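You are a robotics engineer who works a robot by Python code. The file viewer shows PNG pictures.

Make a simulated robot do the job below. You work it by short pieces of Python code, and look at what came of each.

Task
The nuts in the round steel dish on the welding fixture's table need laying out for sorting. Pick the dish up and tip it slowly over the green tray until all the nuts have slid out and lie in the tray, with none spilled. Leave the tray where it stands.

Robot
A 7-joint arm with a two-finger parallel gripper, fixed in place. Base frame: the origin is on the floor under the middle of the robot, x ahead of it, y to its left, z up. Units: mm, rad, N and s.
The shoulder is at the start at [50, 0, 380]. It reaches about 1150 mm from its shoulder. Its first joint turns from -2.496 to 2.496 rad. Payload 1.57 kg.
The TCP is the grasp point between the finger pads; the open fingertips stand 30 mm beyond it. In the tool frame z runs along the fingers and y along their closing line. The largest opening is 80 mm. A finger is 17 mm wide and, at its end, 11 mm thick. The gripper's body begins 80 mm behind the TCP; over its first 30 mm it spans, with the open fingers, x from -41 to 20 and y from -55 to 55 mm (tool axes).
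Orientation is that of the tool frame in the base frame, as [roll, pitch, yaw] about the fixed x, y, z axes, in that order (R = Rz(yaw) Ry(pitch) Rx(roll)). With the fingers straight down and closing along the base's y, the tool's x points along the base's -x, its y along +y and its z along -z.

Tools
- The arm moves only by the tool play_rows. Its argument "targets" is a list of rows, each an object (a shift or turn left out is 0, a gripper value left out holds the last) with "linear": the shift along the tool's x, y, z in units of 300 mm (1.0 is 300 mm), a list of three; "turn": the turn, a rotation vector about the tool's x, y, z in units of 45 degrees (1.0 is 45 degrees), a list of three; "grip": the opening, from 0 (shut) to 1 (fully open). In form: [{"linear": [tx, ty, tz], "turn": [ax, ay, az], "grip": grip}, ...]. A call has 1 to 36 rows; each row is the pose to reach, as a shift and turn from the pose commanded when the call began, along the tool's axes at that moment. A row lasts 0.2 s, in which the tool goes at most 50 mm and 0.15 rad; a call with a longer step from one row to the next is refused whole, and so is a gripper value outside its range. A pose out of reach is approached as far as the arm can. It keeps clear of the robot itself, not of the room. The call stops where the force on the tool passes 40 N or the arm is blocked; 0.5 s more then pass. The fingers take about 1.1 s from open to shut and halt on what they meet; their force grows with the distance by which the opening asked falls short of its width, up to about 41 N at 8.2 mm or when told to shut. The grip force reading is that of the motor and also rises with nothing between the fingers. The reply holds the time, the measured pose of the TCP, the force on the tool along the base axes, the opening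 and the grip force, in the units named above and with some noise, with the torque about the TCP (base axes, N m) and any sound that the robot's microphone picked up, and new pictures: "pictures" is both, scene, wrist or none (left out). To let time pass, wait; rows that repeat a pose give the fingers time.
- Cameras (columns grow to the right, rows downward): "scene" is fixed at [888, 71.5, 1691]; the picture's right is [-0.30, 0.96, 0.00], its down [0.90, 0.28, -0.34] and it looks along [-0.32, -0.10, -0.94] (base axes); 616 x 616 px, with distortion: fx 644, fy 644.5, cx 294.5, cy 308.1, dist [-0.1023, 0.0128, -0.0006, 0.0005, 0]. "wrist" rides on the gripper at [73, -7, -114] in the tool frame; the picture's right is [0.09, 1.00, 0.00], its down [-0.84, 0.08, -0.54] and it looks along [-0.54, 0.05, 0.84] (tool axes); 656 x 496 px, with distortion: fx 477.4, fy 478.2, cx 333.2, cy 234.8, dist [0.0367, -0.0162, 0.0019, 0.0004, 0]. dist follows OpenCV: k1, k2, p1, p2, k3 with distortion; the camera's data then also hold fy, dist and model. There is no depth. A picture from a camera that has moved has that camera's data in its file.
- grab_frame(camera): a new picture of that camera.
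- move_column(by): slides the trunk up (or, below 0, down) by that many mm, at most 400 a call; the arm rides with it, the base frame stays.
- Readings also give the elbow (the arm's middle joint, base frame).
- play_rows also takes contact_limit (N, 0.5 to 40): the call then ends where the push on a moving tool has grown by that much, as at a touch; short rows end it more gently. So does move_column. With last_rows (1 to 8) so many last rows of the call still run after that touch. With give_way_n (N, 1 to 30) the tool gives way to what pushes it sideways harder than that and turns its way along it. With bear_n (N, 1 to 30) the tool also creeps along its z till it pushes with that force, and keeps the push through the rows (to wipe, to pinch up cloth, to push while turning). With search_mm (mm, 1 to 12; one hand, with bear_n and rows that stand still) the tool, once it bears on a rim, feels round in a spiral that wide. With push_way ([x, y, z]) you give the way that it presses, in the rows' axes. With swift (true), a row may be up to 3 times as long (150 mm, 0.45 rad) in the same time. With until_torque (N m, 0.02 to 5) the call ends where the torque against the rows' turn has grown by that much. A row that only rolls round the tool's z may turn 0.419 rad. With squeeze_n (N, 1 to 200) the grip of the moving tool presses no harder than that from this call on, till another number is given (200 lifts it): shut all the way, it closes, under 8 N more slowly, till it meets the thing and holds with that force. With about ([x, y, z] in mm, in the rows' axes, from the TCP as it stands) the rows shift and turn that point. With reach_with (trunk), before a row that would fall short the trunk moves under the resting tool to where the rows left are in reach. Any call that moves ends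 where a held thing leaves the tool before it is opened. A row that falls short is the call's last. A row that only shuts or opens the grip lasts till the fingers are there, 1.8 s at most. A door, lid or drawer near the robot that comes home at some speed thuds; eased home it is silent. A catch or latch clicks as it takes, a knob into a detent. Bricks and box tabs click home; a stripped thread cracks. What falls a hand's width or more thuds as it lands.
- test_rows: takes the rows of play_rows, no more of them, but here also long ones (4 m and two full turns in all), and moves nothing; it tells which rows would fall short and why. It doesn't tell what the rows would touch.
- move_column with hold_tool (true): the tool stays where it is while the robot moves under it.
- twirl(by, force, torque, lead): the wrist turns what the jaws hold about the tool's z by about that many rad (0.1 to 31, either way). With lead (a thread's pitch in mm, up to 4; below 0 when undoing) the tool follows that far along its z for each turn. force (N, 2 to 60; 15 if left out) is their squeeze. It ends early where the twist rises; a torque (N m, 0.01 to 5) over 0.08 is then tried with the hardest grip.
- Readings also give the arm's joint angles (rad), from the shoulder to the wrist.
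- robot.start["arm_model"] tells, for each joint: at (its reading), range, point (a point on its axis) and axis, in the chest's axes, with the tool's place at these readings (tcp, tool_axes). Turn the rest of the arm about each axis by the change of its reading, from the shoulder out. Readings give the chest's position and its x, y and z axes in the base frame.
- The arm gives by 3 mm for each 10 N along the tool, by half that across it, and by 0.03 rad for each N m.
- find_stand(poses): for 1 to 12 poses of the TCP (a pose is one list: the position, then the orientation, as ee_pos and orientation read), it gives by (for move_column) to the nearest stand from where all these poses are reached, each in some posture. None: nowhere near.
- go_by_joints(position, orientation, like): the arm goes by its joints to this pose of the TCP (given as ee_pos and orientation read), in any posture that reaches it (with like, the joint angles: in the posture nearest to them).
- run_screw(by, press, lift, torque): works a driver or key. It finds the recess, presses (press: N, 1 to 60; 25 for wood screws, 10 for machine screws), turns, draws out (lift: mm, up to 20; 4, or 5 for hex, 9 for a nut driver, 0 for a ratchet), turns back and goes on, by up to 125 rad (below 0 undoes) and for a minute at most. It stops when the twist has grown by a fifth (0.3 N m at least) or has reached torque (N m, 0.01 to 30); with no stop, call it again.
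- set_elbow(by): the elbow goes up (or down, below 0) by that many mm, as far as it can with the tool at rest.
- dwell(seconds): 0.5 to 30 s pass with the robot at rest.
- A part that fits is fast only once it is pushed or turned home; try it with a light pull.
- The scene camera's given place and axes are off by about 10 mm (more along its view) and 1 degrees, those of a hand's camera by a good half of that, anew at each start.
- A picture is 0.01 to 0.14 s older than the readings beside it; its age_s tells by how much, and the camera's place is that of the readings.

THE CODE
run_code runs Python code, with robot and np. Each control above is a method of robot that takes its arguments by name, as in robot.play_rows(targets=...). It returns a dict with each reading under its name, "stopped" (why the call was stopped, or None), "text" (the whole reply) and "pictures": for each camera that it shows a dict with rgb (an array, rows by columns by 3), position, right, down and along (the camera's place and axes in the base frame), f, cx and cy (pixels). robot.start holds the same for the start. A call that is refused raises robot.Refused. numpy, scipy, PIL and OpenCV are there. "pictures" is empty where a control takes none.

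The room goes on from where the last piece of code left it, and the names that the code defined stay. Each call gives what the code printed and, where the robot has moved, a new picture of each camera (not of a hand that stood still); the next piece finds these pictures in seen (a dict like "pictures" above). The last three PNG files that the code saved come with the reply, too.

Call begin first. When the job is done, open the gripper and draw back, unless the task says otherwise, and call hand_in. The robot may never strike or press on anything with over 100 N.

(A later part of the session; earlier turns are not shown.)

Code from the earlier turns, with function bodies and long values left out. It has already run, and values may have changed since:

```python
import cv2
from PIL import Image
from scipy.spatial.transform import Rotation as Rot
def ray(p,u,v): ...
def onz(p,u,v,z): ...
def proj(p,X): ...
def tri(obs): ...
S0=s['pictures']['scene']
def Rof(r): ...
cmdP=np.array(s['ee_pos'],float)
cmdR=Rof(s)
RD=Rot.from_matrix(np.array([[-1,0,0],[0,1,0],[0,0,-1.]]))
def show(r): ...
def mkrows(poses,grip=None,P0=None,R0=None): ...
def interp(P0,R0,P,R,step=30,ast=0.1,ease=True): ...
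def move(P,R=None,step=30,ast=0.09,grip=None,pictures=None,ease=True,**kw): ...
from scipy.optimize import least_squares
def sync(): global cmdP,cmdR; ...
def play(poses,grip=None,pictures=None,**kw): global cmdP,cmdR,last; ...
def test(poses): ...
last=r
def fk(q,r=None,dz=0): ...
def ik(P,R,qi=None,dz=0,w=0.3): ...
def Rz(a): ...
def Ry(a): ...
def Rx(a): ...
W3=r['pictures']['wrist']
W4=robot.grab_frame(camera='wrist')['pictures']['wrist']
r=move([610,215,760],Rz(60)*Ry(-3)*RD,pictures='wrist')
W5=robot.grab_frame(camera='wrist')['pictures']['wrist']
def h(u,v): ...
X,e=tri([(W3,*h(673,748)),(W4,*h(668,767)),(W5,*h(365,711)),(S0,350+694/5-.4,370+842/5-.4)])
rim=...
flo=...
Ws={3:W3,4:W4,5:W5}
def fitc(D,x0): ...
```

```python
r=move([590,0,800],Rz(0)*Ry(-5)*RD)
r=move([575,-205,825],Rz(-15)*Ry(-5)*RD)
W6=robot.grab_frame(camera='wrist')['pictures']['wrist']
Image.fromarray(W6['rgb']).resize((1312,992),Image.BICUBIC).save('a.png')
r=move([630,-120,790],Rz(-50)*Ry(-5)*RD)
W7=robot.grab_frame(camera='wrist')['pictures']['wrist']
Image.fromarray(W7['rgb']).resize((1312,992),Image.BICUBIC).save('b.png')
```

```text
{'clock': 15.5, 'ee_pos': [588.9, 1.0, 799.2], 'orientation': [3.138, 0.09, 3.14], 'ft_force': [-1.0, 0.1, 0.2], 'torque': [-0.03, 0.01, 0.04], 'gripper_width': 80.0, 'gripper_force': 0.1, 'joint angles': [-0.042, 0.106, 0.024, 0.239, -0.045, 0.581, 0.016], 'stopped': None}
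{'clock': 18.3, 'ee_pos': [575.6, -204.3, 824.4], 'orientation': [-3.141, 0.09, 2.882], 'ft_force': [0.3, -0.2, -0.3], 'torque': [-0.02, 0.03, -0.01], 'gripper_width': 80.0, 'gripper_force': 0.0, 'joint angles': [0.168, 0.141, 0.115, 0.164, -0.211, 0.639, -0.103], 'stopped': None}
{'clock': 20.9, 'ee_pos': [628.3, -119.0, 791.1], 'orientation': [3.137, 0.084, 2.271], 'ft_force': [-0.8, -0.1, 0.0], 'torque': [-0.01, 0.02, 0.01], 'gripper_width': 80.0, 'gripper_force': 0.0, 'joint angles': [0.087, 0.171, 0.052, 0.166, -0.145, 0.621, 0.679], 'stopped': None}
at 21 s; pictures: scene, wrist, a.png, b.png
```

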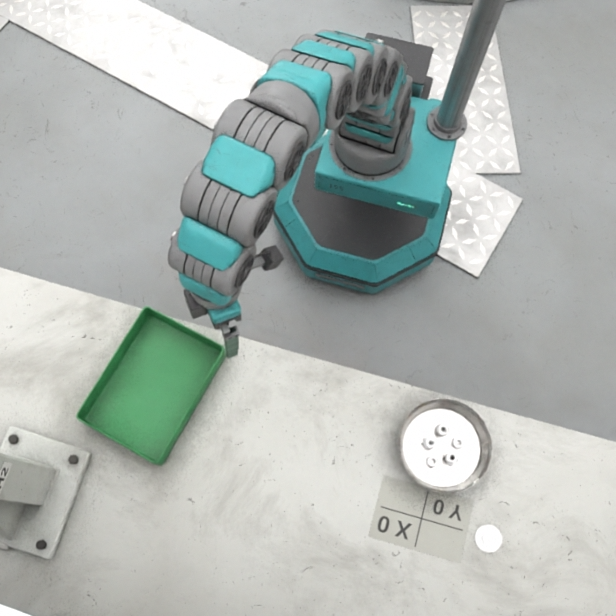

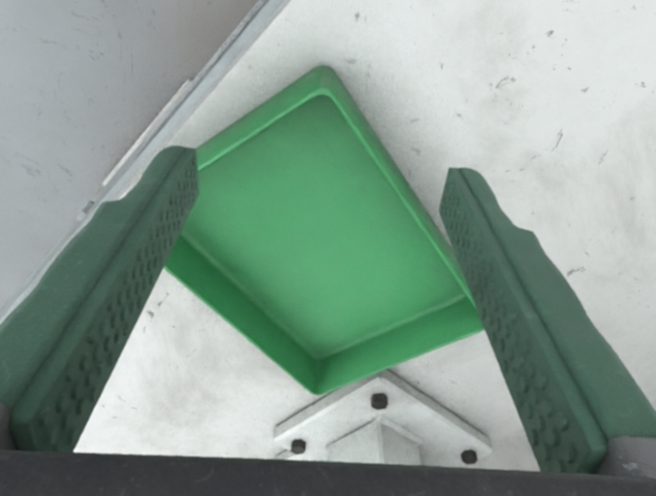

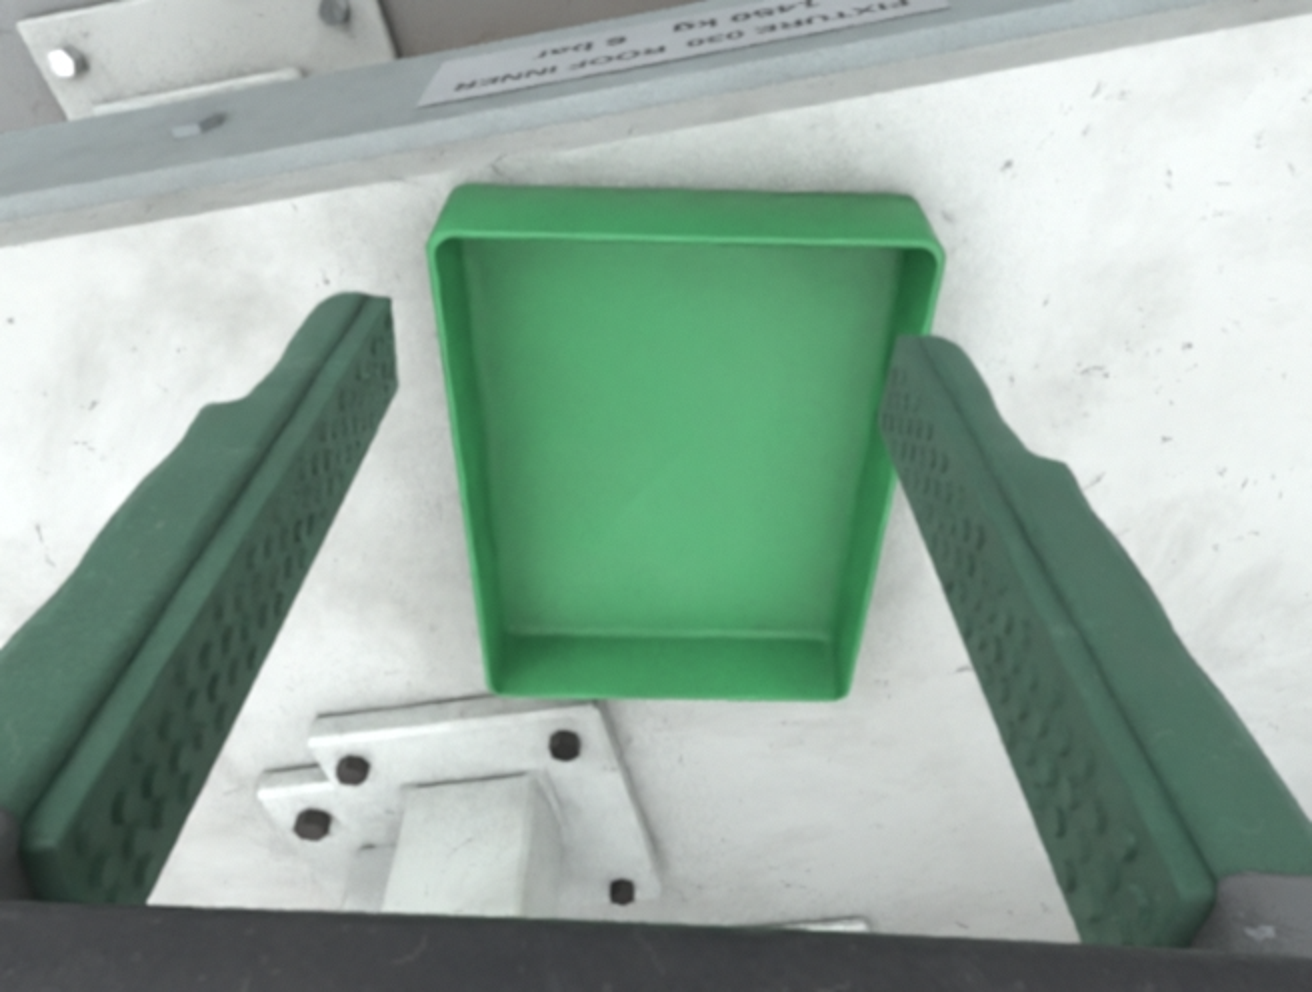

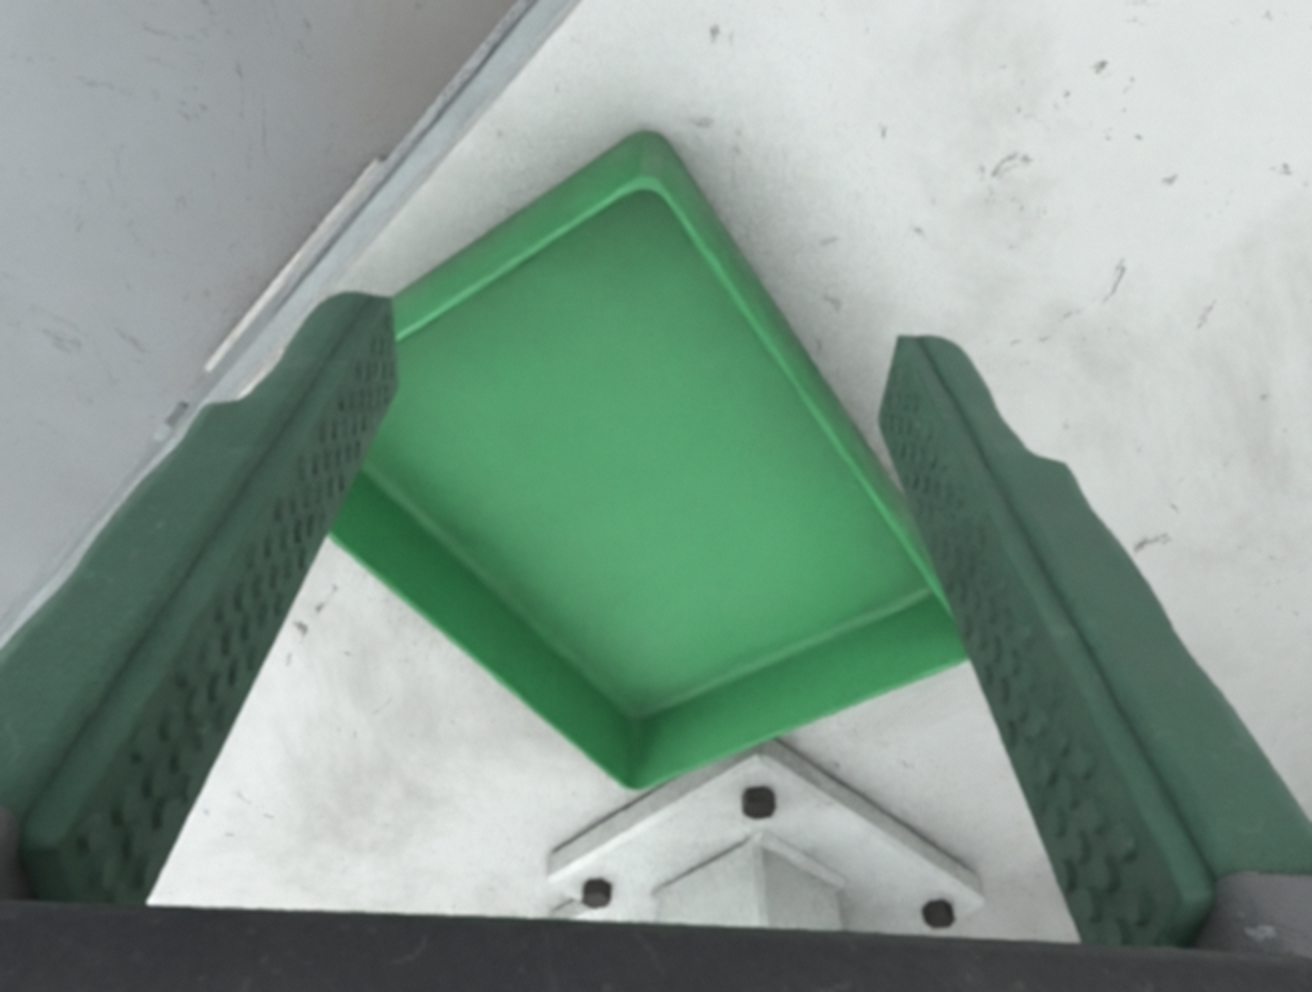

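```python
def sb(u,v): return (40+(u+.5)/4-.5,280+(v+.5)/4-.5)
def sa(u,v): return (350+(u+.5)/5-.5,370+(v+.5)/5-.5)
pts={'X':[(W3,*h(384,690)),(W4,*h(311,697)),(W5,*h(56,486)),(S0,*sa(273,800))],
 'lineend':[(W3,*h(420,731)),(W4,*h(360,747)),(S0,*sa(326,884))],
 'lineend2':[(W3,*h(590,718)),(W4,*h(569,732)),(W5,*h(299,643)),(S0,*sa(564,802))],
 'lineend3':[(W3,*h(301,622)),(W5,*h(7,352)),(S0,*sa(154,683))],
 'disc':[(W3,*h(673,748)),(W4,*h(668,767)),(W5,*h(365,711)),(S0,*sa(694,842))],
 'n1':[(W3,*h(577,479)),(W4,*h(541,422)),(W5,*h(531,398)),(S0,*sa(464,297))],
 'n2':[(W3,*h(640,520)),(W4,*h(624,481)),(W5,*h(547,476))],
 'n3':[(W3,*h(589,579)),(W4,*h(558,557)),(W5,*h(452,508)),(S0,*sa(511,438))],
 'n4':[(W3,*h(509,516)),(W4,*h(450,473)),(W5,*h(419,392)),(S0,*sa(404,363))],
 'tNL':[(W6,*h(936,247)),(W7,*h(648,183)),(S0,*sb(733,268))],
 'tNR':[(W6,*h(435,240)),(S0,*sb(425,112))],
 'tFR':[(W6,*h(494,693)),(W7,*h(634,788)),(S0,*sb(151,546))],
 'tFL':[(W6,*h(845,697)),(S0,*sb(474,733))],
 'b1':[(W6,*h(565,745)),(W7,*h(759,802)),(S0,*sb(133,718))],
 'b2':[(W6,*h(352,770)),(W7,*h(596,893)),(S0,13.5,439.5)],
 'b3':[(W6,*h(622,891)),(W7,*h(938,913)),(S0,41,545)],
 'spot':[(W6,*h(1008,164)),(W7,*h(1101,66))],
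 'spot2':[(W6,*h(947,215)),(W7,*h(702,122))],
}
def adj(p,x):
    p=dict(p); A=np.stack([p['right'],p['down'],p['along']],1)
    p['position']=np.array(p['position'])+A@x[:3]; A=A@Rot.from_rotvec(x[3:6]).as_matrix()
    p['right'],p['down'],p['along']=A.T; return p
pts.pop('spot');pts.pop('spot2')
names=list(pts); X0=np.array([tri(pts[n])[0] for n in names])
def f(x):
    res=[]
    for i,n in enumerate(names):
        for p,u,v in pts[n]:
            pp=adj(p,x[6:12] if p is S0 else x[:6]); res+=list((proj(pp,x[12+3*i:15+3*i])[0]-[u,v])/0.8)
    return np.r_[res,x[:3]/4,x[3:6]/0.008,x[6:9]/10,x[9:12]/0.015]
o=least_squares(f,np.r_[np.zeros(12),X0.ravel()],x_scale='jac',loss='soft_l1')
xw,xs=o.x[:6],o.x[6:12];print(xw.round(4),xs.round(4),np.std(o.fun))
for i,n in enumerate(names): print(n,X0[i].round(1),o.x[12+3*i:15+3*i].round(1))
Ws={3:adj(W3,xw),4:adj(W4,xw),5:adj(W5,xw)}
print(fitc(rim,[675,270,630,70]),fitc(flo,[675,270,600,60]))
```

```text
[ 4.5982e+00  1.4729e+00  1.5444e+00  0.0000e+00 -3.7000e-03  3.0000e-04] [ 1.45576e+01  2.30000e-03  1.05900e-01 -2.40000e-03 -1.18000e-02
  6.90000e-03] 0.6805326612633231
X [829.2 232.  625.5] [831.7 234.9 622.7]
lineend [849.  256.1 623.9] [851.6 258.9 621.7]
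lineend2 [804.2 321.9 624.2] [805.9 325.4 621.8]
lineend3 [804.9 188.6 626.4] [806.9 191.9 623.3]
disc [805.2 364.9 623.3] [807.  368.4 621. ]
n1 [662.4 250.6 655.1] [663.6 255.1 651.7]
n2 [679.1 282.4 639.7] [676.4 284.8 642.6]
n3 [702.  274.2 654.1] [703.1 278.  651.5]
n4 [688.4 236.7 654.9] [689.6 240.7 652. ]
tNL [ 634.4 -131.2  653.4] [ 637.5 -128.3  655.6]
tNR [ 607.3 -284.3  650.3] [ 608.5 -280.8  653.3]
tFR [ 817.8 -323.7  655.2] [ 819.4 -321.9  656.4]
tFL [ 847.6 -169.5  653.4] [ 848.9 -168.   654.4]
b1 [ 884.5 -309.3  637. ] [ 886.2 -307.6  638.1]
b2 [ 885.2 -420.2  637.9] [ 886.9 -419.5  638.9]
b3 [1025.7 -307.5  636.9] [1027.7 -306.8  637.3]
(array([688. , 261.1, 663.1,  73. ]), np.float64(0.58)) (array([688.4, 260.4, 636.9,  62.2]), np.float64(0.77))
at 21 s; pictures: none, as the robot has not moved
```

```python
r=move([560,60,790],Rz(10)*Ry(-15)*RD)
for P,R in [([520,195,680],Rz(21)*Ry(-40)*RD),([520,195,700],Rz(21)*Ry(-35)*RD)]:
    q,e,a=ik(np.array(P),R); print(P,q.round(2),round(e,1),round(a,3))
    test(interp(cmdP,cmdR,P,R))
```

```text
{'clock': 24.9, 'ee_pos': [560.3, 60.8, 790.2], 'orientation': [-3.139, 0.268, -2.971], 'ft_force': [0.2, 0.2, 0.2], 'torque': [0.02, -0.01, -0.01], 'gripper_width': 80.0, 'gripper_force': 0.1, 'joint angles': [-0.185, 0.031, 0.044, 0.346, -0.093, 0.456, -0.003], 'stopped': None}
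[520, 195, 680] [-0.39  0.12 -0.03  0.46  0.03  0.07  0.04] 0.0 0.0
every row is in reach
[520, 195, 700] [-0.41  0.1  -0.02  0.44 -0.02  0.16  0.08] 0.0 0.0
every row is in reach
at 25 s; pictures: scene, wrist
```

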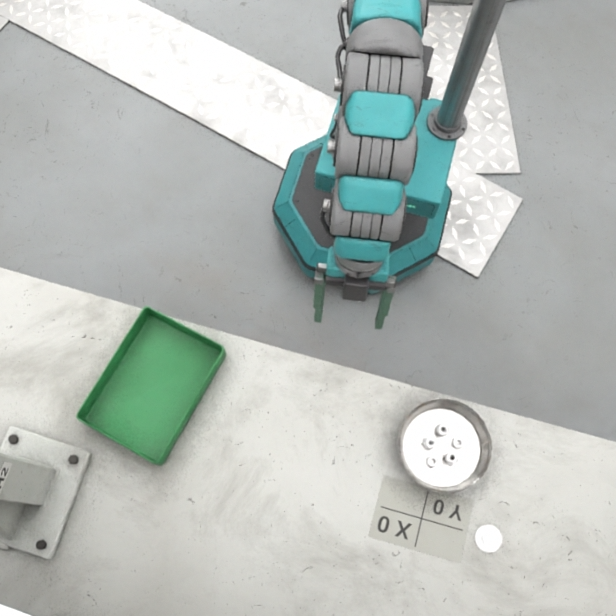

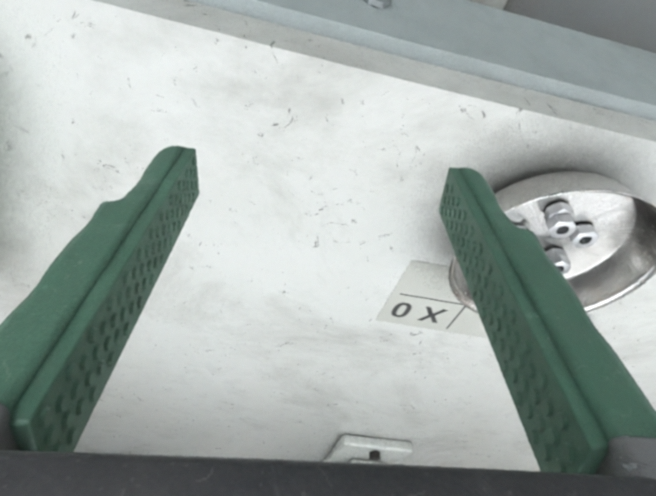

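```python
r=move([525,195,690],Rz(21)*Ry(-42)*RD)
W8=robot.grab_frame(camera='wrist')['pictures']['wrist']
Image.fromarray(W8['rgb']).resize((1312,992),Image.BICUBIC).save('a.png')
```

```text
{'clock': 27.8, 'ee_pos': [525.5, 195.4, 690.7], 'orientation': [3.141, 0.738, -2.78], 'ft_force': [-0.3, 0.1, 0.2], 'torque': [0.0, 0.03, -0.01], 'gripper_width': 80.0, 'gripper_force': 0.0, 'joint angles': [-0.429, -0.045, -0.035, 0.579, 0.014, 0.066, 0.072], 'stopped': None}
at 28 s; pictures: scene, wrist, a.png
```

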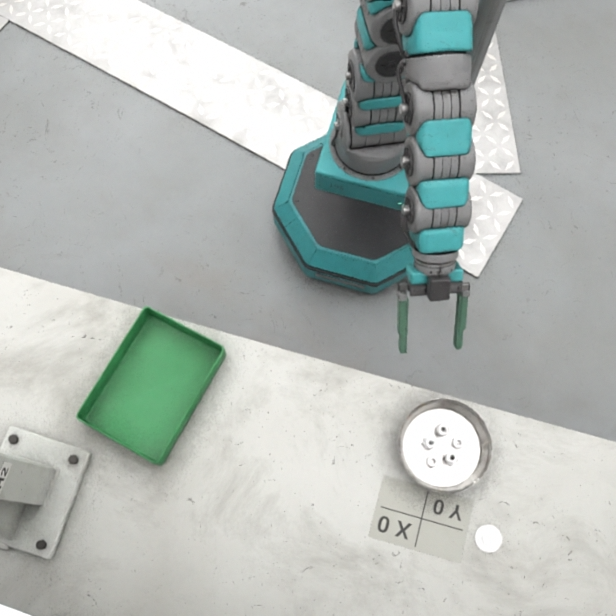

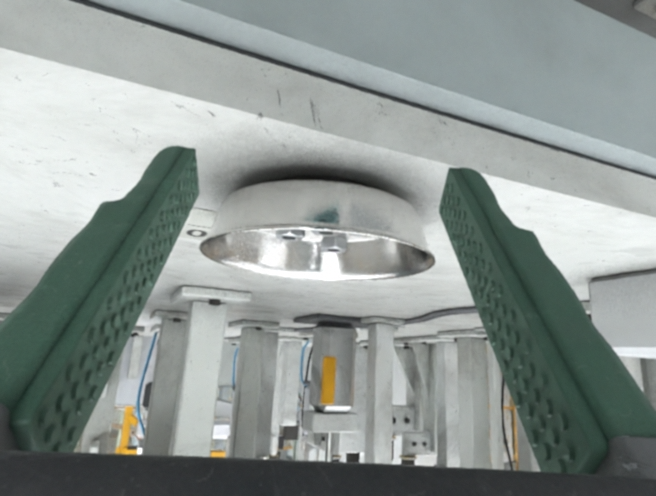

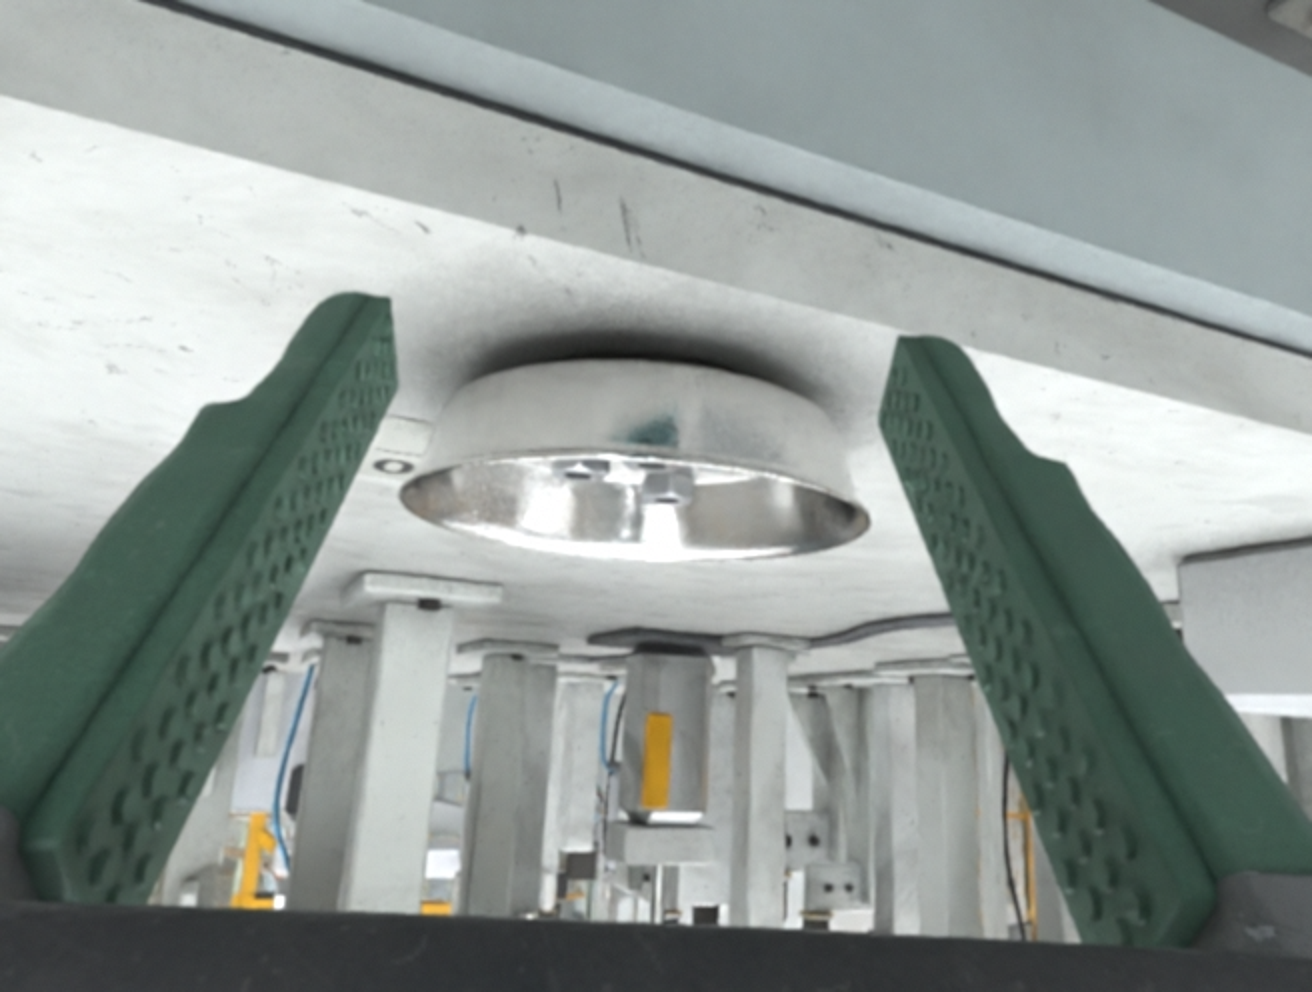

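```python
Ws[8]=adj(W8,xw)
rim[8]=[(402,493),(450,467),(530,453),(620,451),(720,463),(800,483),(868,520),(800,551),(700,560),(600,558),(500,542),(430,520)]
th=np.linspace(0,2*np.pi,720)
def circ(c,z,rad): return np.stack([c[0]+rad*np.cos(th),c[1]+rad*np.sin(th),np.full_like(th,z)],1)
def fitpx(D,x0,cams):
    def f(x):
        res=[]
        for k in D:
            uv=proj(cams[k],circ(x[:2],x[2],x[3]))
            for p in D[k]:
                d=uv-np.array(h(*p)); i=np.argmin((d**2).sum(1)); t=uv[(i+1)%719]-uv[(i-1)%719]; t/=np.linalg.norm(t)
                res.append(d[i,0]*t[1]-d[i,1]*t[0])
        return res
    o=least_squares(f,x0,diff_step=1e-4); return o.x.round(1),np.std(o.fun).round(2)
print(fitpx(rim,[688,261,662,73],Ws))
print(fitpx(rim,[688,261,662,73],{3:W3,4:W4,5:W5,8:W8}))
xr=fitpx(rim,[688,261,662,73],Ws)[0]
im=cv2.resize(W8['rgb'][140:300,180:460],None,fx=5,fy=5,interpolation=cv2.INTER_CUBIC).copy()
for z,rad,col in [(xr[2],xr[3],(255,0,0)),(632,63,(0,160,0)),(655,69,(0,0,255)),(622,63,(255,0,255))]:
    for u,v in proj(Ws[8],circ(xr[:2],z,rad))[::6]:
        cv2.circle(im,(int((u-180+.5)*5),int((v-140+.5)*5)),2,col,-1)
Image.fromarray(im[::-1,::-1]).save('a.png')
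Image.fromarray(cv2.resize(W8['rgb'][140:300,180:460],None,fx=5,fy=5,interpolation=cv2.INTER_CUBIC)[::-1,::-1]).save('b.png')
```

```text
(array([690.5, 262.5, 659.4,  74.1]), np.float64(1.2))
(array([692.6, 259.6, 658. ,  74.6]), np.float64(1.59))
at 28 s; pictures: a.png, b.png
```

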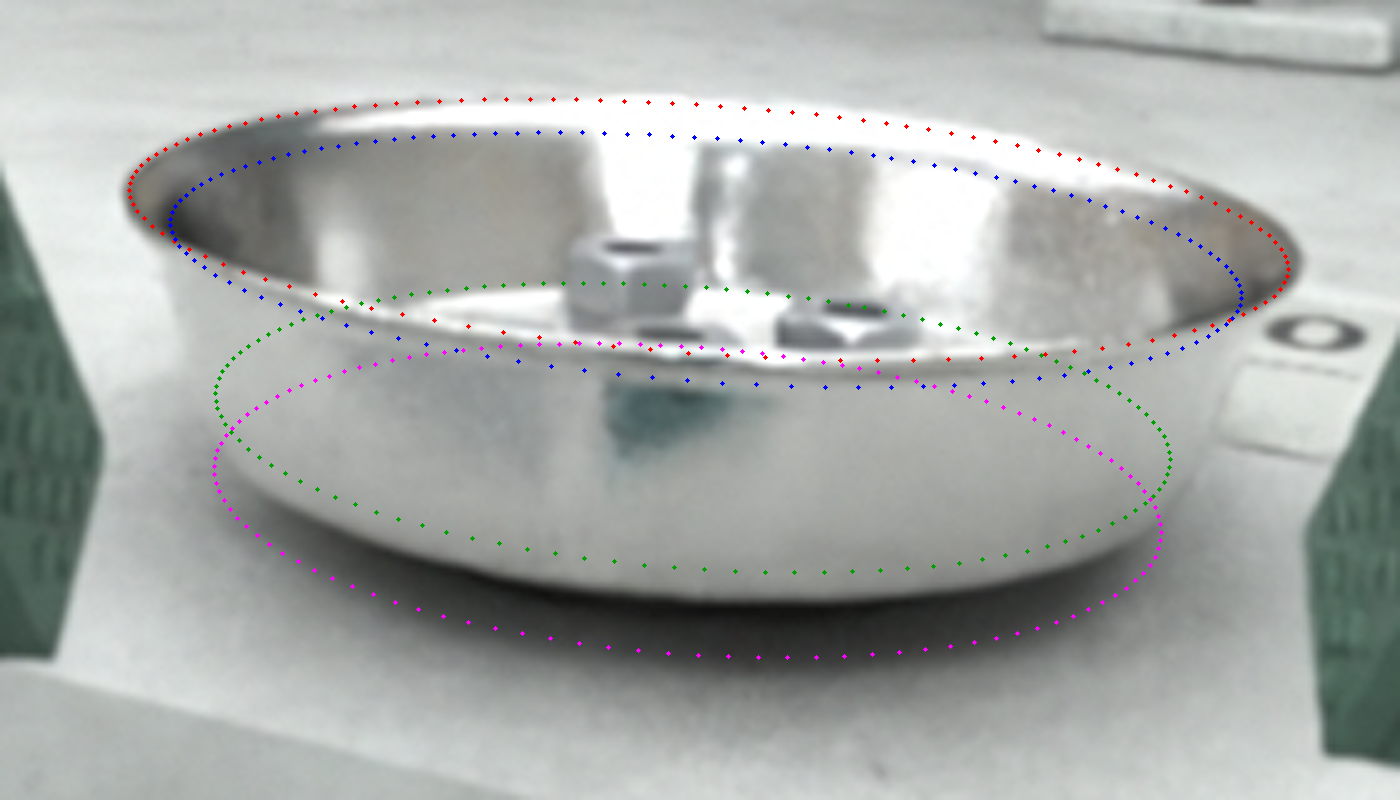

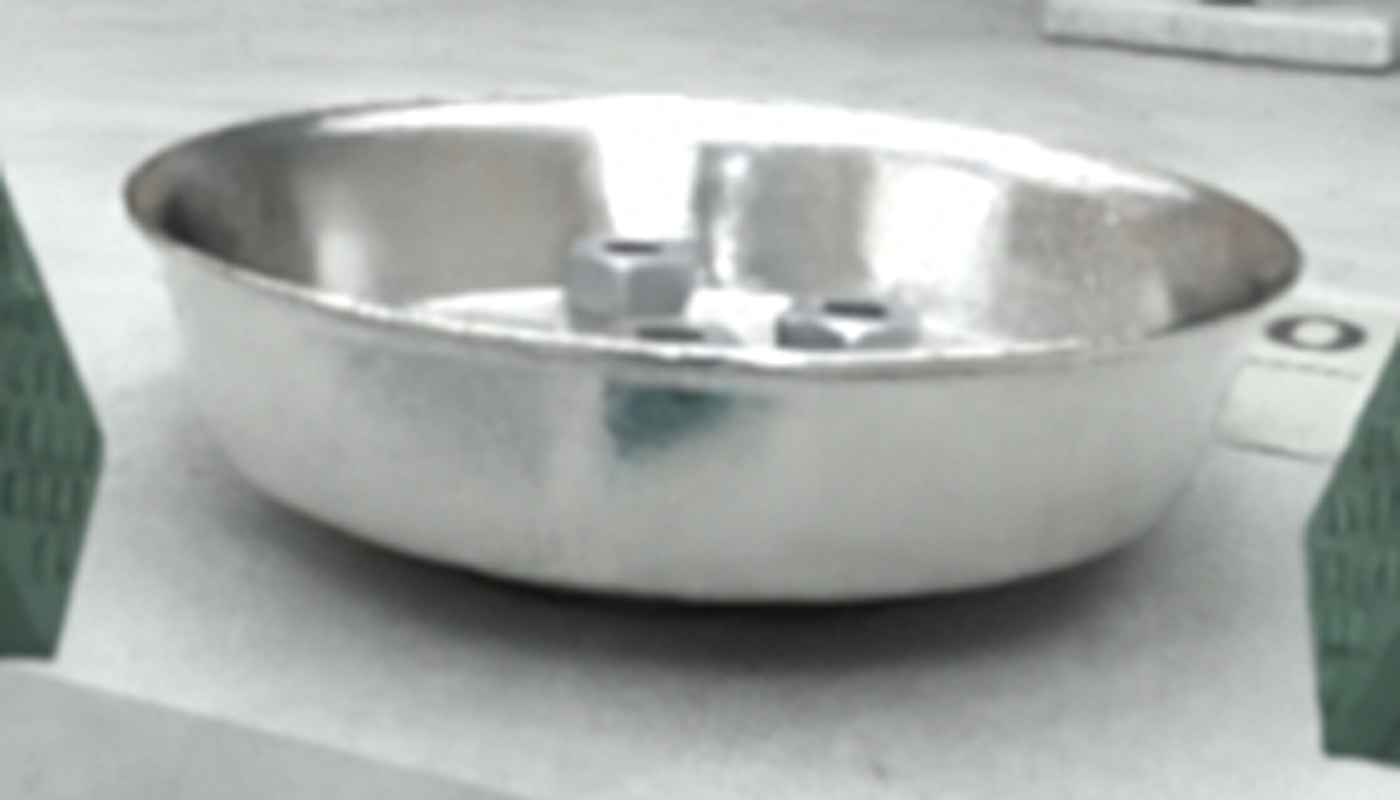

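```python
DC=np.array([690.5,261.5,659.5]); RR=74.5; AL=21.
def grasp_in_dish(gam,side,al=AL):
    g=np.radians(gam);a=np.radians(al); er=np.array([np.cos(g),np.sin(g),0]); ez=np.array([0,0,1.])
    z=-np.sin(a)*er-np.cos(a)*ez; y=side*(np.cos(a)*er-np.sin(a)*ez); x=np.cross(y,z)
    tip=65.0*er+(637-659.5)*ez
    return tip-30*z,Rot.from_matrix(np.stack([x,y,z],1))
TC=np.array([728.5,-224.7]); TA=-10.8
def dishpose(lip,phi,tilt):
    R=Rz(phi)*Ry(tilt); return np.array(lip)-R.apply([RR,0,0]),R
def toolpose(dp,g): return dp[0]+dp[1].apply(g[0]),dp[1]*g[1]
def lipz(t): return np.interp(t,[0,30,50,70,120],[715,700,675,650,648])
sync()
out=[]
for phi in [169,200,230,259,140,110,79]:
  for gam in [90,135,180,225,270]:
    for side in [1,-1]:
        g=grasp_in_dish(gam,side)
        lipxy=TC-15*np.array([np.cos(np.radians(phi)),np.sin(np.radians(phi))])
        P,R=toolpose(dishpose([*lipxy,lipz(0)],phi,0),g)
        xa=R.apply([1,0,0]); j7=-(np.arctan2(-xa[1],-xa[0])+0.33); j7=(j7+np.pi)%(2*np.pi)-np.pi
        q=np.array([0.33,0.22,0,0.18,0,0.5,j7]); worst=0; mg=9; qs=[]; cz=1e9
        for t in [0,20,40,60,80,100,115]:
            P,R=toolpose(dishpose([*lipxy,lipz(t)],phi,t),g)
            q,e,a=ik(P,R,q); worst=max(worst,e+300*a); qs.append(q)
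            if worst>3: break
            cz=min(cz,(P+R.apply([95,0,-114]))[2],(P+R.apply([0,0,-215]))[2]-60)
        if worst<3:
            qs=np.array(qs); print(phi,gam,side,'clear',round(cz-622),'qmin',qs.min(0).round(2),'qmax',qs.max(0).round(2),'maxstep',np.abs(np.diff(qs,axis=0)).max().round(2))
```

```text
230 270 1 clear -53 qmin [ 0.11  0.19 -0.02  0.12 -0.17  0.3  -2.84] qmax [ 0.83  0.35  0.1   0.49  1.89  0.65 -0.98] maxstep 0.84
230 270 -1 clear -53 qmin [ 0.11  0.19 -0.02  0.12 -0.17  0.3   0.3 ] qmax [0.83 0.35 0.1  0.49 1.89 0.65 2.16] maxstep 0.84
259 270 1 clear -53 qmin [ 0.23  0.18 -0.21  0.22  0.03  0.43 -2.11] qmax [ 1.16  0.42  0.04  0.26  1.92  0.68 -1.6 ] maxstep 0.39
259 270 -1 clear -53 qmin [ 0.23  0.18 -0.21  0.22  0.03  0.43  1.04] qmax [1.16 0.42 0.04 0.26 1.92 0.68 1.54] maxstep 0.39
79 90 1 clear -53 qmin [-0.2   0.19 -0.05  0.18 -1.75  0.39 -1.94] qmax [ 0.54  0.37  0.02  0.4   0.12  0.65 -0.62] maxstep 0.47
79 90 -1 clear -53 qmin [-0.2   0.19 -0.05  0.18 -1.75  0.39  1.2 ] qmax [0.54 0.37 0.02 0.4  0.12 0.65 2.52] maxstep 0.47
at 28 s; pictures: none, as the robot has not moved
```

```python
def trial(phi,gam,side,lipxy,verbose=False,ts=[0,15,30,45,60,75,90,105,115]):
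    g=grasp_in_dish(gam,side)
    P,R=toolpose(dishpose([*lipxy,lipz(0)],phi,0),g)
    xa=R.apply([1,0,0]); j7=-(np.arctan2(-xa[1],-xa[0])+0.33); j7=(j7+np.pi)%(2*np.pi)-np.pi
    q=np.array([0.33,0.22,0,0.18,0,0.5,j7]); es=[]; qs=[]; cz=1e9
    for t in ts:
        P,R=toolpose(dishpose([*lipxy,lipz(t)],phi,t),g)
        q,e,a=ik(P,R,q); es.append(round(e+300*a)); qs.append(q)
        cz=min(cz,(P+R.apply([95,0,-114]))[2],(P+R.apply([0,0,-215]))[2]-60)
        if verbose: print(t,P.round(),R.apply([0,0,1]).round(2),q.round(2),es[-1])
    return es,np.array(qs),cz-622
for phi,gam in [(79,120),(79,135),(60,120),(60,135),(45,135),(100,120),(100,135),(120,120),(259,240),(259,225),(280,240),(280,225),(240,240),(240,225),(220,240)]:
    es,qs,cz=trial(phi,gam,-1,[705,-220])
    print(phi,gam,es,round(cz),qs.min(0).round(2),qs.max(0).round(2))
```

```text
79 120 [0, 0, 0, 0, 0, 0, 0, 0, 0] 16 [-0.28  0.18 -0.04  0.15 -1.59  0.43  0.59] [0.65 0.32 0.04 0.37 0.28 0.62 1.84]
79 135 [0, 0, 0, 0, 0, 0, 0, 0, 0] 44 [-0.28  0.2  -0.03  0.06 -1.55  0.48  0.38] [0.68 0.32 0.04 0.32 0.35 0.64 1.4 ]
60 120 [0, 0, 0, 0, 0, 0, 0, 0, 0] 16 [-0.4   0.17 -0.03  0.14 -1.76  0.45  0.92] [0.59 0.42 0.1  0.24 0.18 0.68 1.39]
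60 135 [0, 0, 0, 0, 0, 0, 0, 11, 20] 44 [-0.28  0.19 -0.03  0.05 -1.77  0.5   0.62] [0.65 0.45 0.04 0.2  0.26 0.68 0.95]
45 135 [0, 0, 0, 0, 20, 56, 89, 111, 121] 44 [-0.39  0.16 -0.03  0.03 -1.83  0.43  0.53] [0.59 0.46 0.14 0.26 0.18 0.68 1.14]
100 120 [24, 0, 0, 0, 0, 0, 0, 0, 0] 16 [-0.24  0.18 -0.07  0.   -1.86  0.29  0.29] [0.71 0.31 0.01 0.54 0.42 0.68 2.42]
100 135 [70, 30, 0, 0, 0, 0, 0, 0, 0] 44 [-0.26  0.19 -0.07 -0.01 -1.78  0.32  0.04] [0.72 0.32 0.01 0.5  0.44 0.68 1.99]
120 120 [98, 43, 0, 0, 0, 0, 0, 0, 0] 16 [ 0.31  0.14 -0.4  -0.04 -0.26 -0.44 -0.86] [0.67 0.32 0.02 0.45 0.62 0.68 0.53]
259 240 [0, 0, 0, 0, 0, 0, 0, 0, 0] 16 [ 0.1   0.17 -0.15  0.19 -0.17  0.46  1.72] [1.16 0.4  0.03 0.23 1.78 0.68 2.24]
259 225 [0, 0, 0, 0, 0, 0, 0, 0, 5] 44 [ 0.04  0.19 -0.03  0.05 -0.24  0.51  2.15] [0.98 0.45 0.03 0.19 1.79 0.68 2.54]
280 240 [0, 0, 0, 0, 20, 58, 88, 107, 113] 16 [ 0.22  0.14 -0.21  0.02 -0.02  0.39  1.56] [1.19 0.49 0.03 0.29 1.91 0.68 2.4 ]
280 225 [0, 0, 0, 0, 37, 78, 113, 136, 145] 44 [ 0.13  0.15 -0.19  0.02 -0.13  0.41  1.91] [1.15 0.47 0.03 0.27 1.87 0.68 2.64]
240 240 [0, 0, 0, 0, 0, 0, 0, 0, 0] 16 [ 0.04  0.18 -0.03  0.13 -0.27  0.41  1.24] [0.98 0.32 0.04 0.39 1.6  0.62 2.57]
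240 225 [0, 0, 0, 0, 0, 0, 0, 0, 0] 44 [ 0.01  0.2  -0.04  0.04 -0.34  0.47  1.67] [0.98 0.32 0.04 0.35 1.56 0.67 2.78]
220 240 [29, 0, 0, 0, 0, 0, 0, 0, 0] 16 [ 0.03  0.18 -0.04  0.   -0.37  0.28  0.7 ] [0.92 0.31 0.07 0.55 1.87 0.68 2.86]
at 28 s; pictures: none, as the robot has not moved
```

```python
GA=202.
gP,gR=grasp_in_dish(GA,1); gP=gP+DC
print(gP.round(1),gR.as_matrix().round(2),ik(gP,gR,[-.38,.2,0,.25,0,.4,-1.57]))
zt=gR.apply([0,0,1])
r=move([555,205,760],Rz(22)*Ry(-25)*RD,grip=0.3)
t=test(interp(cmdP,cmdR,gP-60*zt,gR,30,0.12))
r=move(gP-60*zt,gR,ast=0.12,pictures='both')
W9=robot.grab_frame(camera='wrist')['pictures']['wrist']
def overlay(W,c,name,sc=2):
    im=cv2.resize(W['rgb'],None,fx=sc,fy=sc,interpolation=cv2.INTER_CUBIC).copy()
    for z,rad,col in [(c[2],RR,(255,0,0)),(c[2]-27,63,(0,160,0))]:
        for u,v in proj(adj(W,xw),circ(c[:2],z,rad))[::6]:
            cv2.circle(im,(int((u+.5)*sc),int((v+.5)*sc)),2,col,-1)
    Image.fromarray(im).save(name)
overlay(W9,DC,'a.png')
```

```text
[620.3 233.1 665. ] [[ 0.37 -0.87  0.33]
 [-0.93 -0.35  0.13]
 [ 0.   -0.36 -0.93]] (array([-0.39771507,  0.190628  , -0.00231101,  0.27372573, -0.01258646,
        0.3603049 , -1.55183094]), np.float64(1.1709437813382178e-05), np.float64(6.754787550891456e-08))
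{'clock': 29.5, 'ee_pos': [553.9, 207.9, 760.7], 'orientation': [-3.136, 0.436, -2.753], 'ft_force': [-0.3, -0.5, -0.1], 'torque': [0.0, 0.0, 0.02], 'gripper_width': 24.0, 'gripper_force': 0.0, 'joint angles': [-0.41, 0.021, -0.007, 0.405, -0.012, 0.332, 0.031], 'stopped': None}
every row is in reach
{'clock': 33.9, 'ee_pos': [599.7, 225.5, 721.7], 'orientation': [-2.776, -0.003, -1.186], 'ft_force': [-0.1, 0.3, 0.3], 'torque': [-0.04, -0.04, 0.03], 'gripper_width': 24.0, 'gripper_force': 0.1, 'joint angles': [-0.644, 0.079, 0.176, 0.354, -0.443, 0.367, -1.34], 'stopped': None}
at 34 s; pictures: scene, wrist, a.png
```

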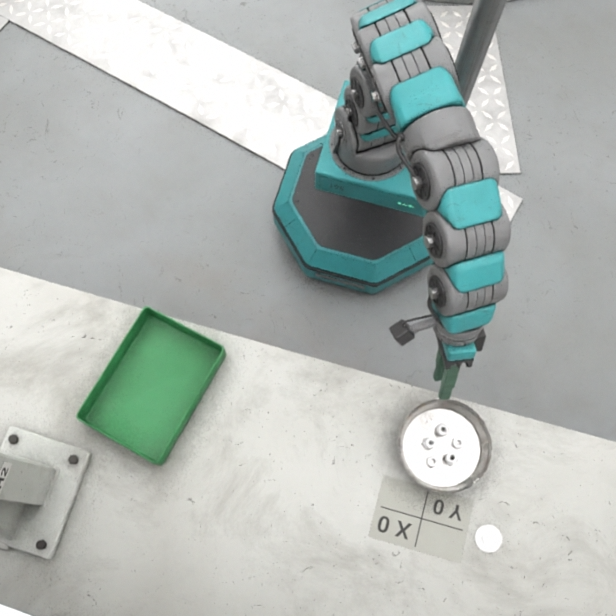

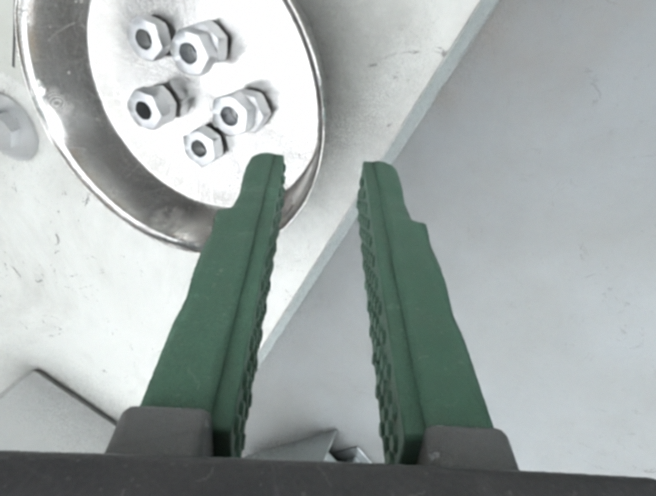

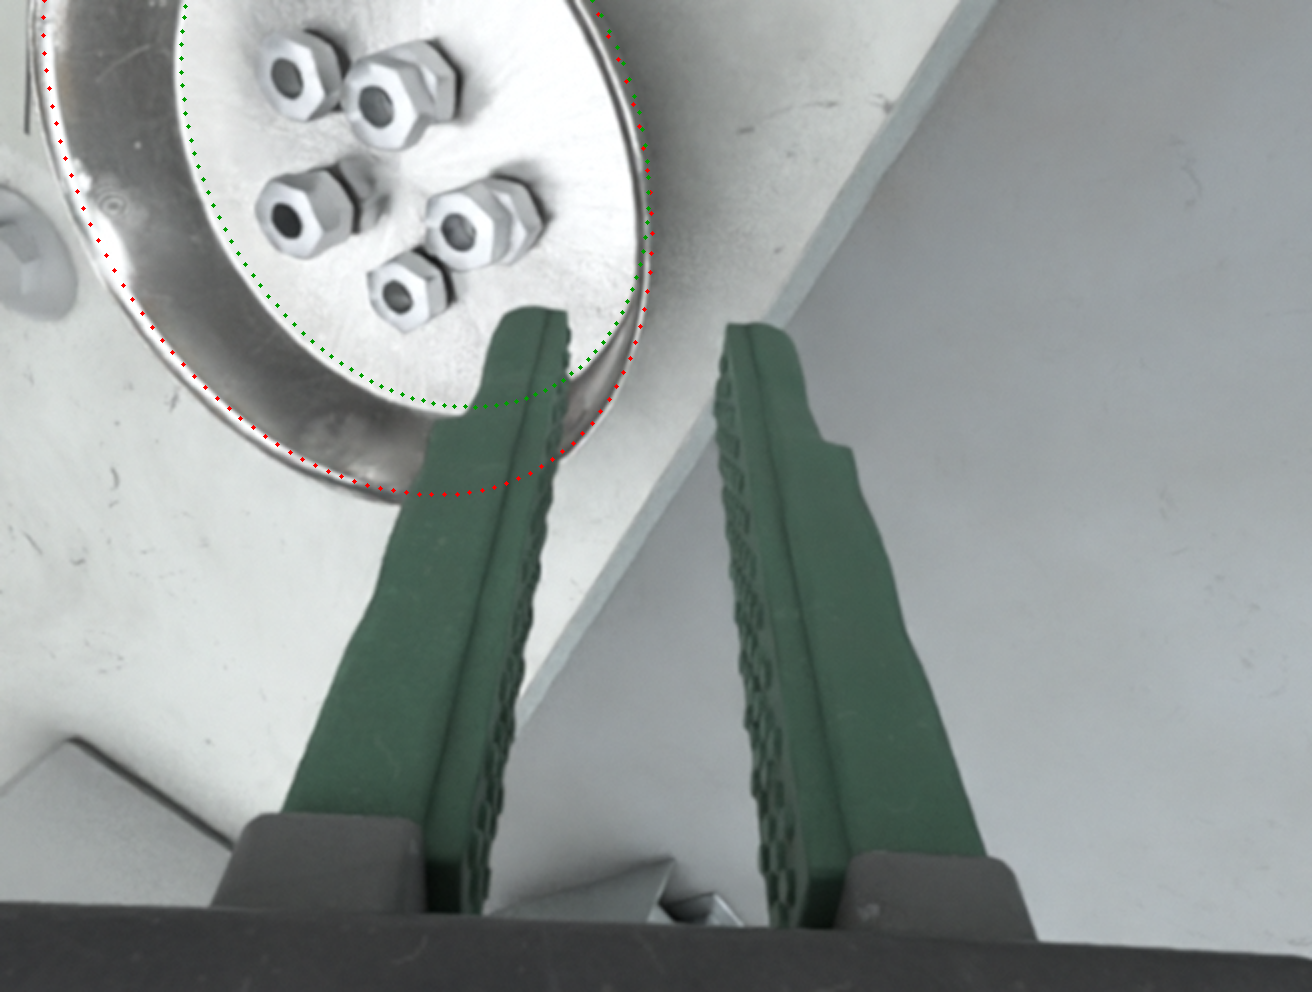

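```python
Pm=np.array(last['ee_pos']);Rm=Rof(last)
for W in (W9,adj(W9,xw)):
    print((proj(W,Pm+Rm.apply([[8.5,-12,30],[8.5,12,30]]))*2+.5).round())
print(robot.dwell(seconds=1)['ft_force'])
r=move(gP-25*zt,gR,step=10,contact_limit=4,pictures='wrist')
overlay(r['pictures']['wrist'],DC,'a.png')
```

```text
[[598. 307.]
 [746. 320.]]
[[571. 296.]
 [722. 309.]]
[0.5, 0.3, -0.5]
{'clock': 37.0, 'ee_pos': [610.9, 232.1, 686.6], 'orientation': [-2.778, -0.003, -1.186], 'ft_force': [0.0, -0.9, -0.6], 'torque': [-0.01, 0.04, 0.0], 'gripper_width': 24.0, 'gripper_force': 0.1, 'joint angles': [-0.625, 0.093, 0.176, 0.367, -0.45, 0.337, -1.333], 'stopped': None}
at 37 s; pictures: scene, wrist, a.png
```

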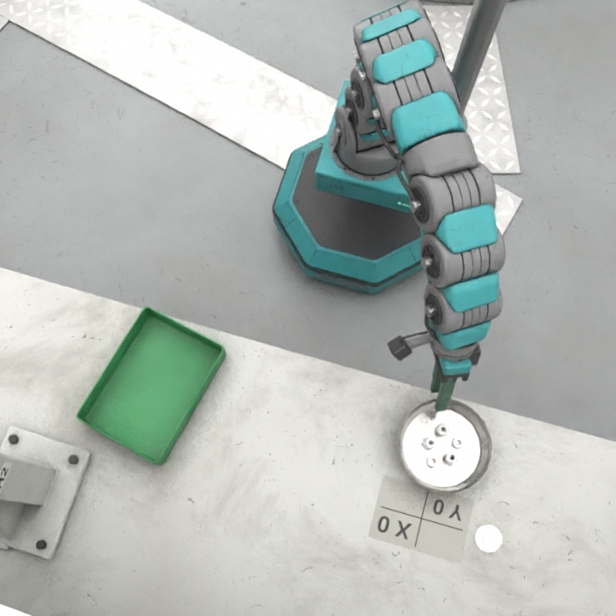

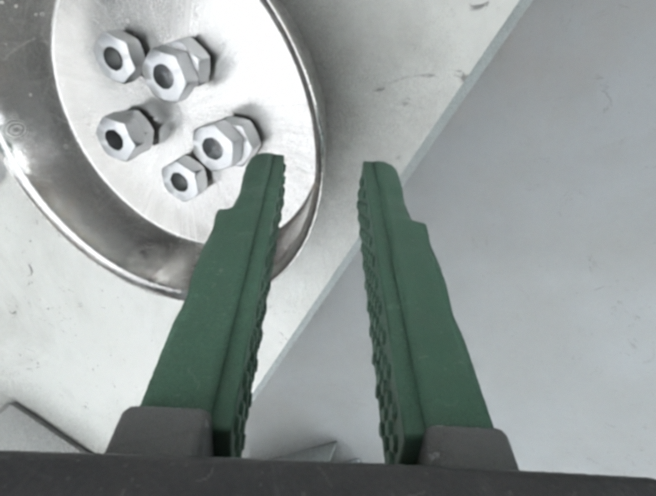

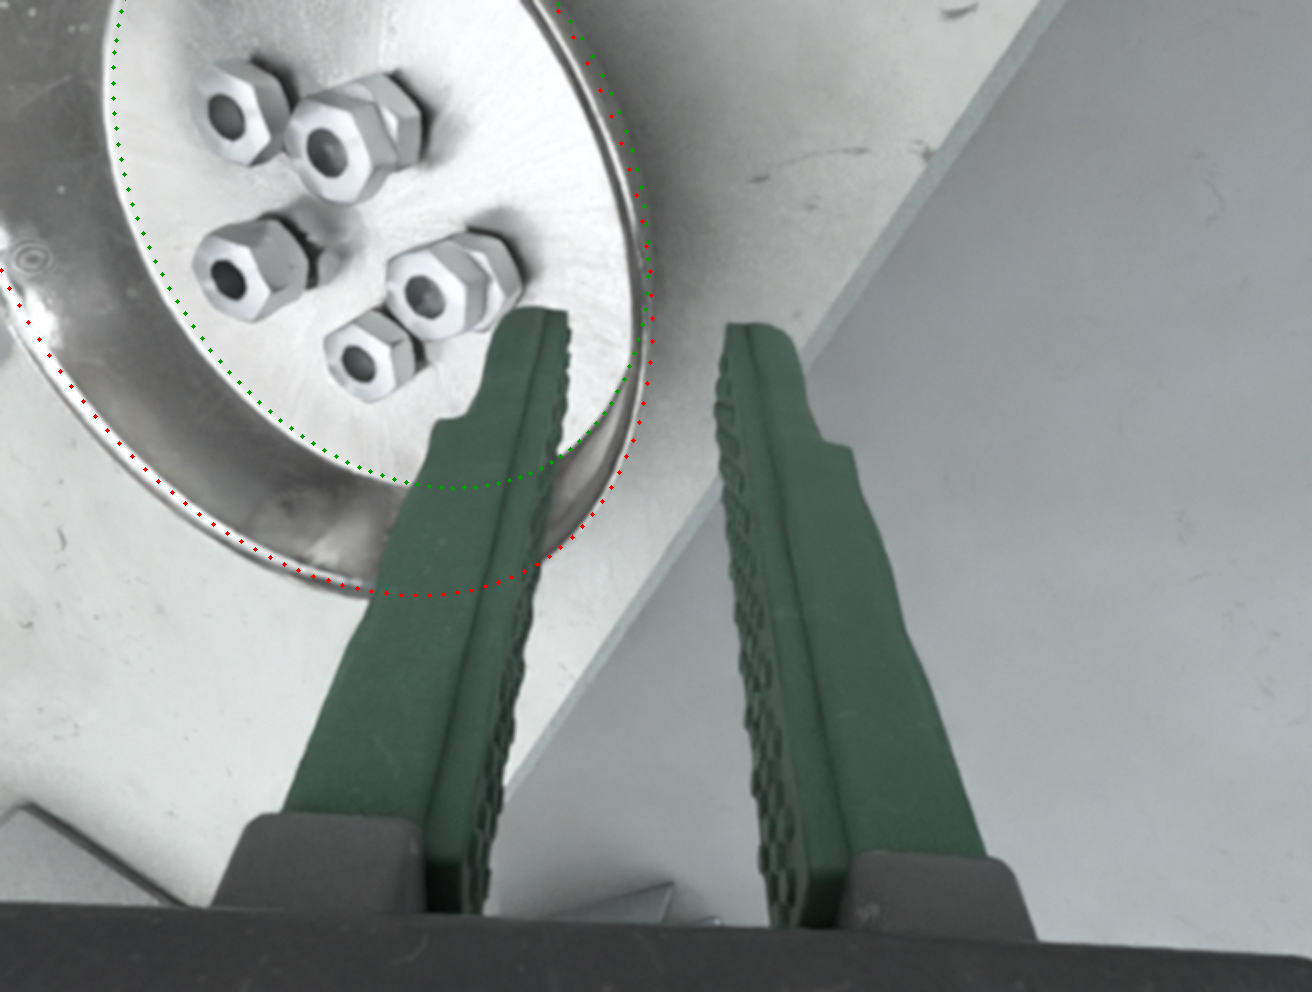

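```python
r=move(gP,gR,step=6,contact_limit=4,pictures='wrist')
print(r['text'])
overlay(r['pictures']['wrist'],DC,'a.png')
```

```text
{'clock': 38.8, 'ee_pos': [620.2, 234.5, 663.8], 'orientation': [-2.778, -0.003, -1.186], 'ft_force': [0.3, -0.2, 0.0], 'torque': [0.01, 0.0, 0.04], 'gripper_width': 24.0, 'gripper_force': 0.2, 'joint angles': [-0.613, 0.106, 0.178, 0.372, -0.454, 0.316, -1.33], 'stopped': None}
clock: 38.8
ee_pos: [620.2, 234.5, 663.8]
orientation: [-2.778, -0.003, -1.186]
ft_force: [0.3, -0.2, 0.0]
torque: [0.01, 0.0, 0.04]
gripper_width: 24.0
gripper_force: 0.2
joint angles: [-0.613, 0.106, 0.178, 0.372, -0.454, 0.316, -1.33]
elbow: [320.1, 80.5, 1004.0]
joints allow a turn about the tool's z of: [4.887, -1.745]
trunk travel left (down, up): [-205.0, 5.0]
chest position: [17.2, 1.6, 574.7]
chest axes: [[0.9995, -0.0001, -0.0311], [0.0, 1.0, -0.0018], [0.0311, 0.0018, 0.9995]]
at 39 s; pictures: scene, wrist, a.png
```

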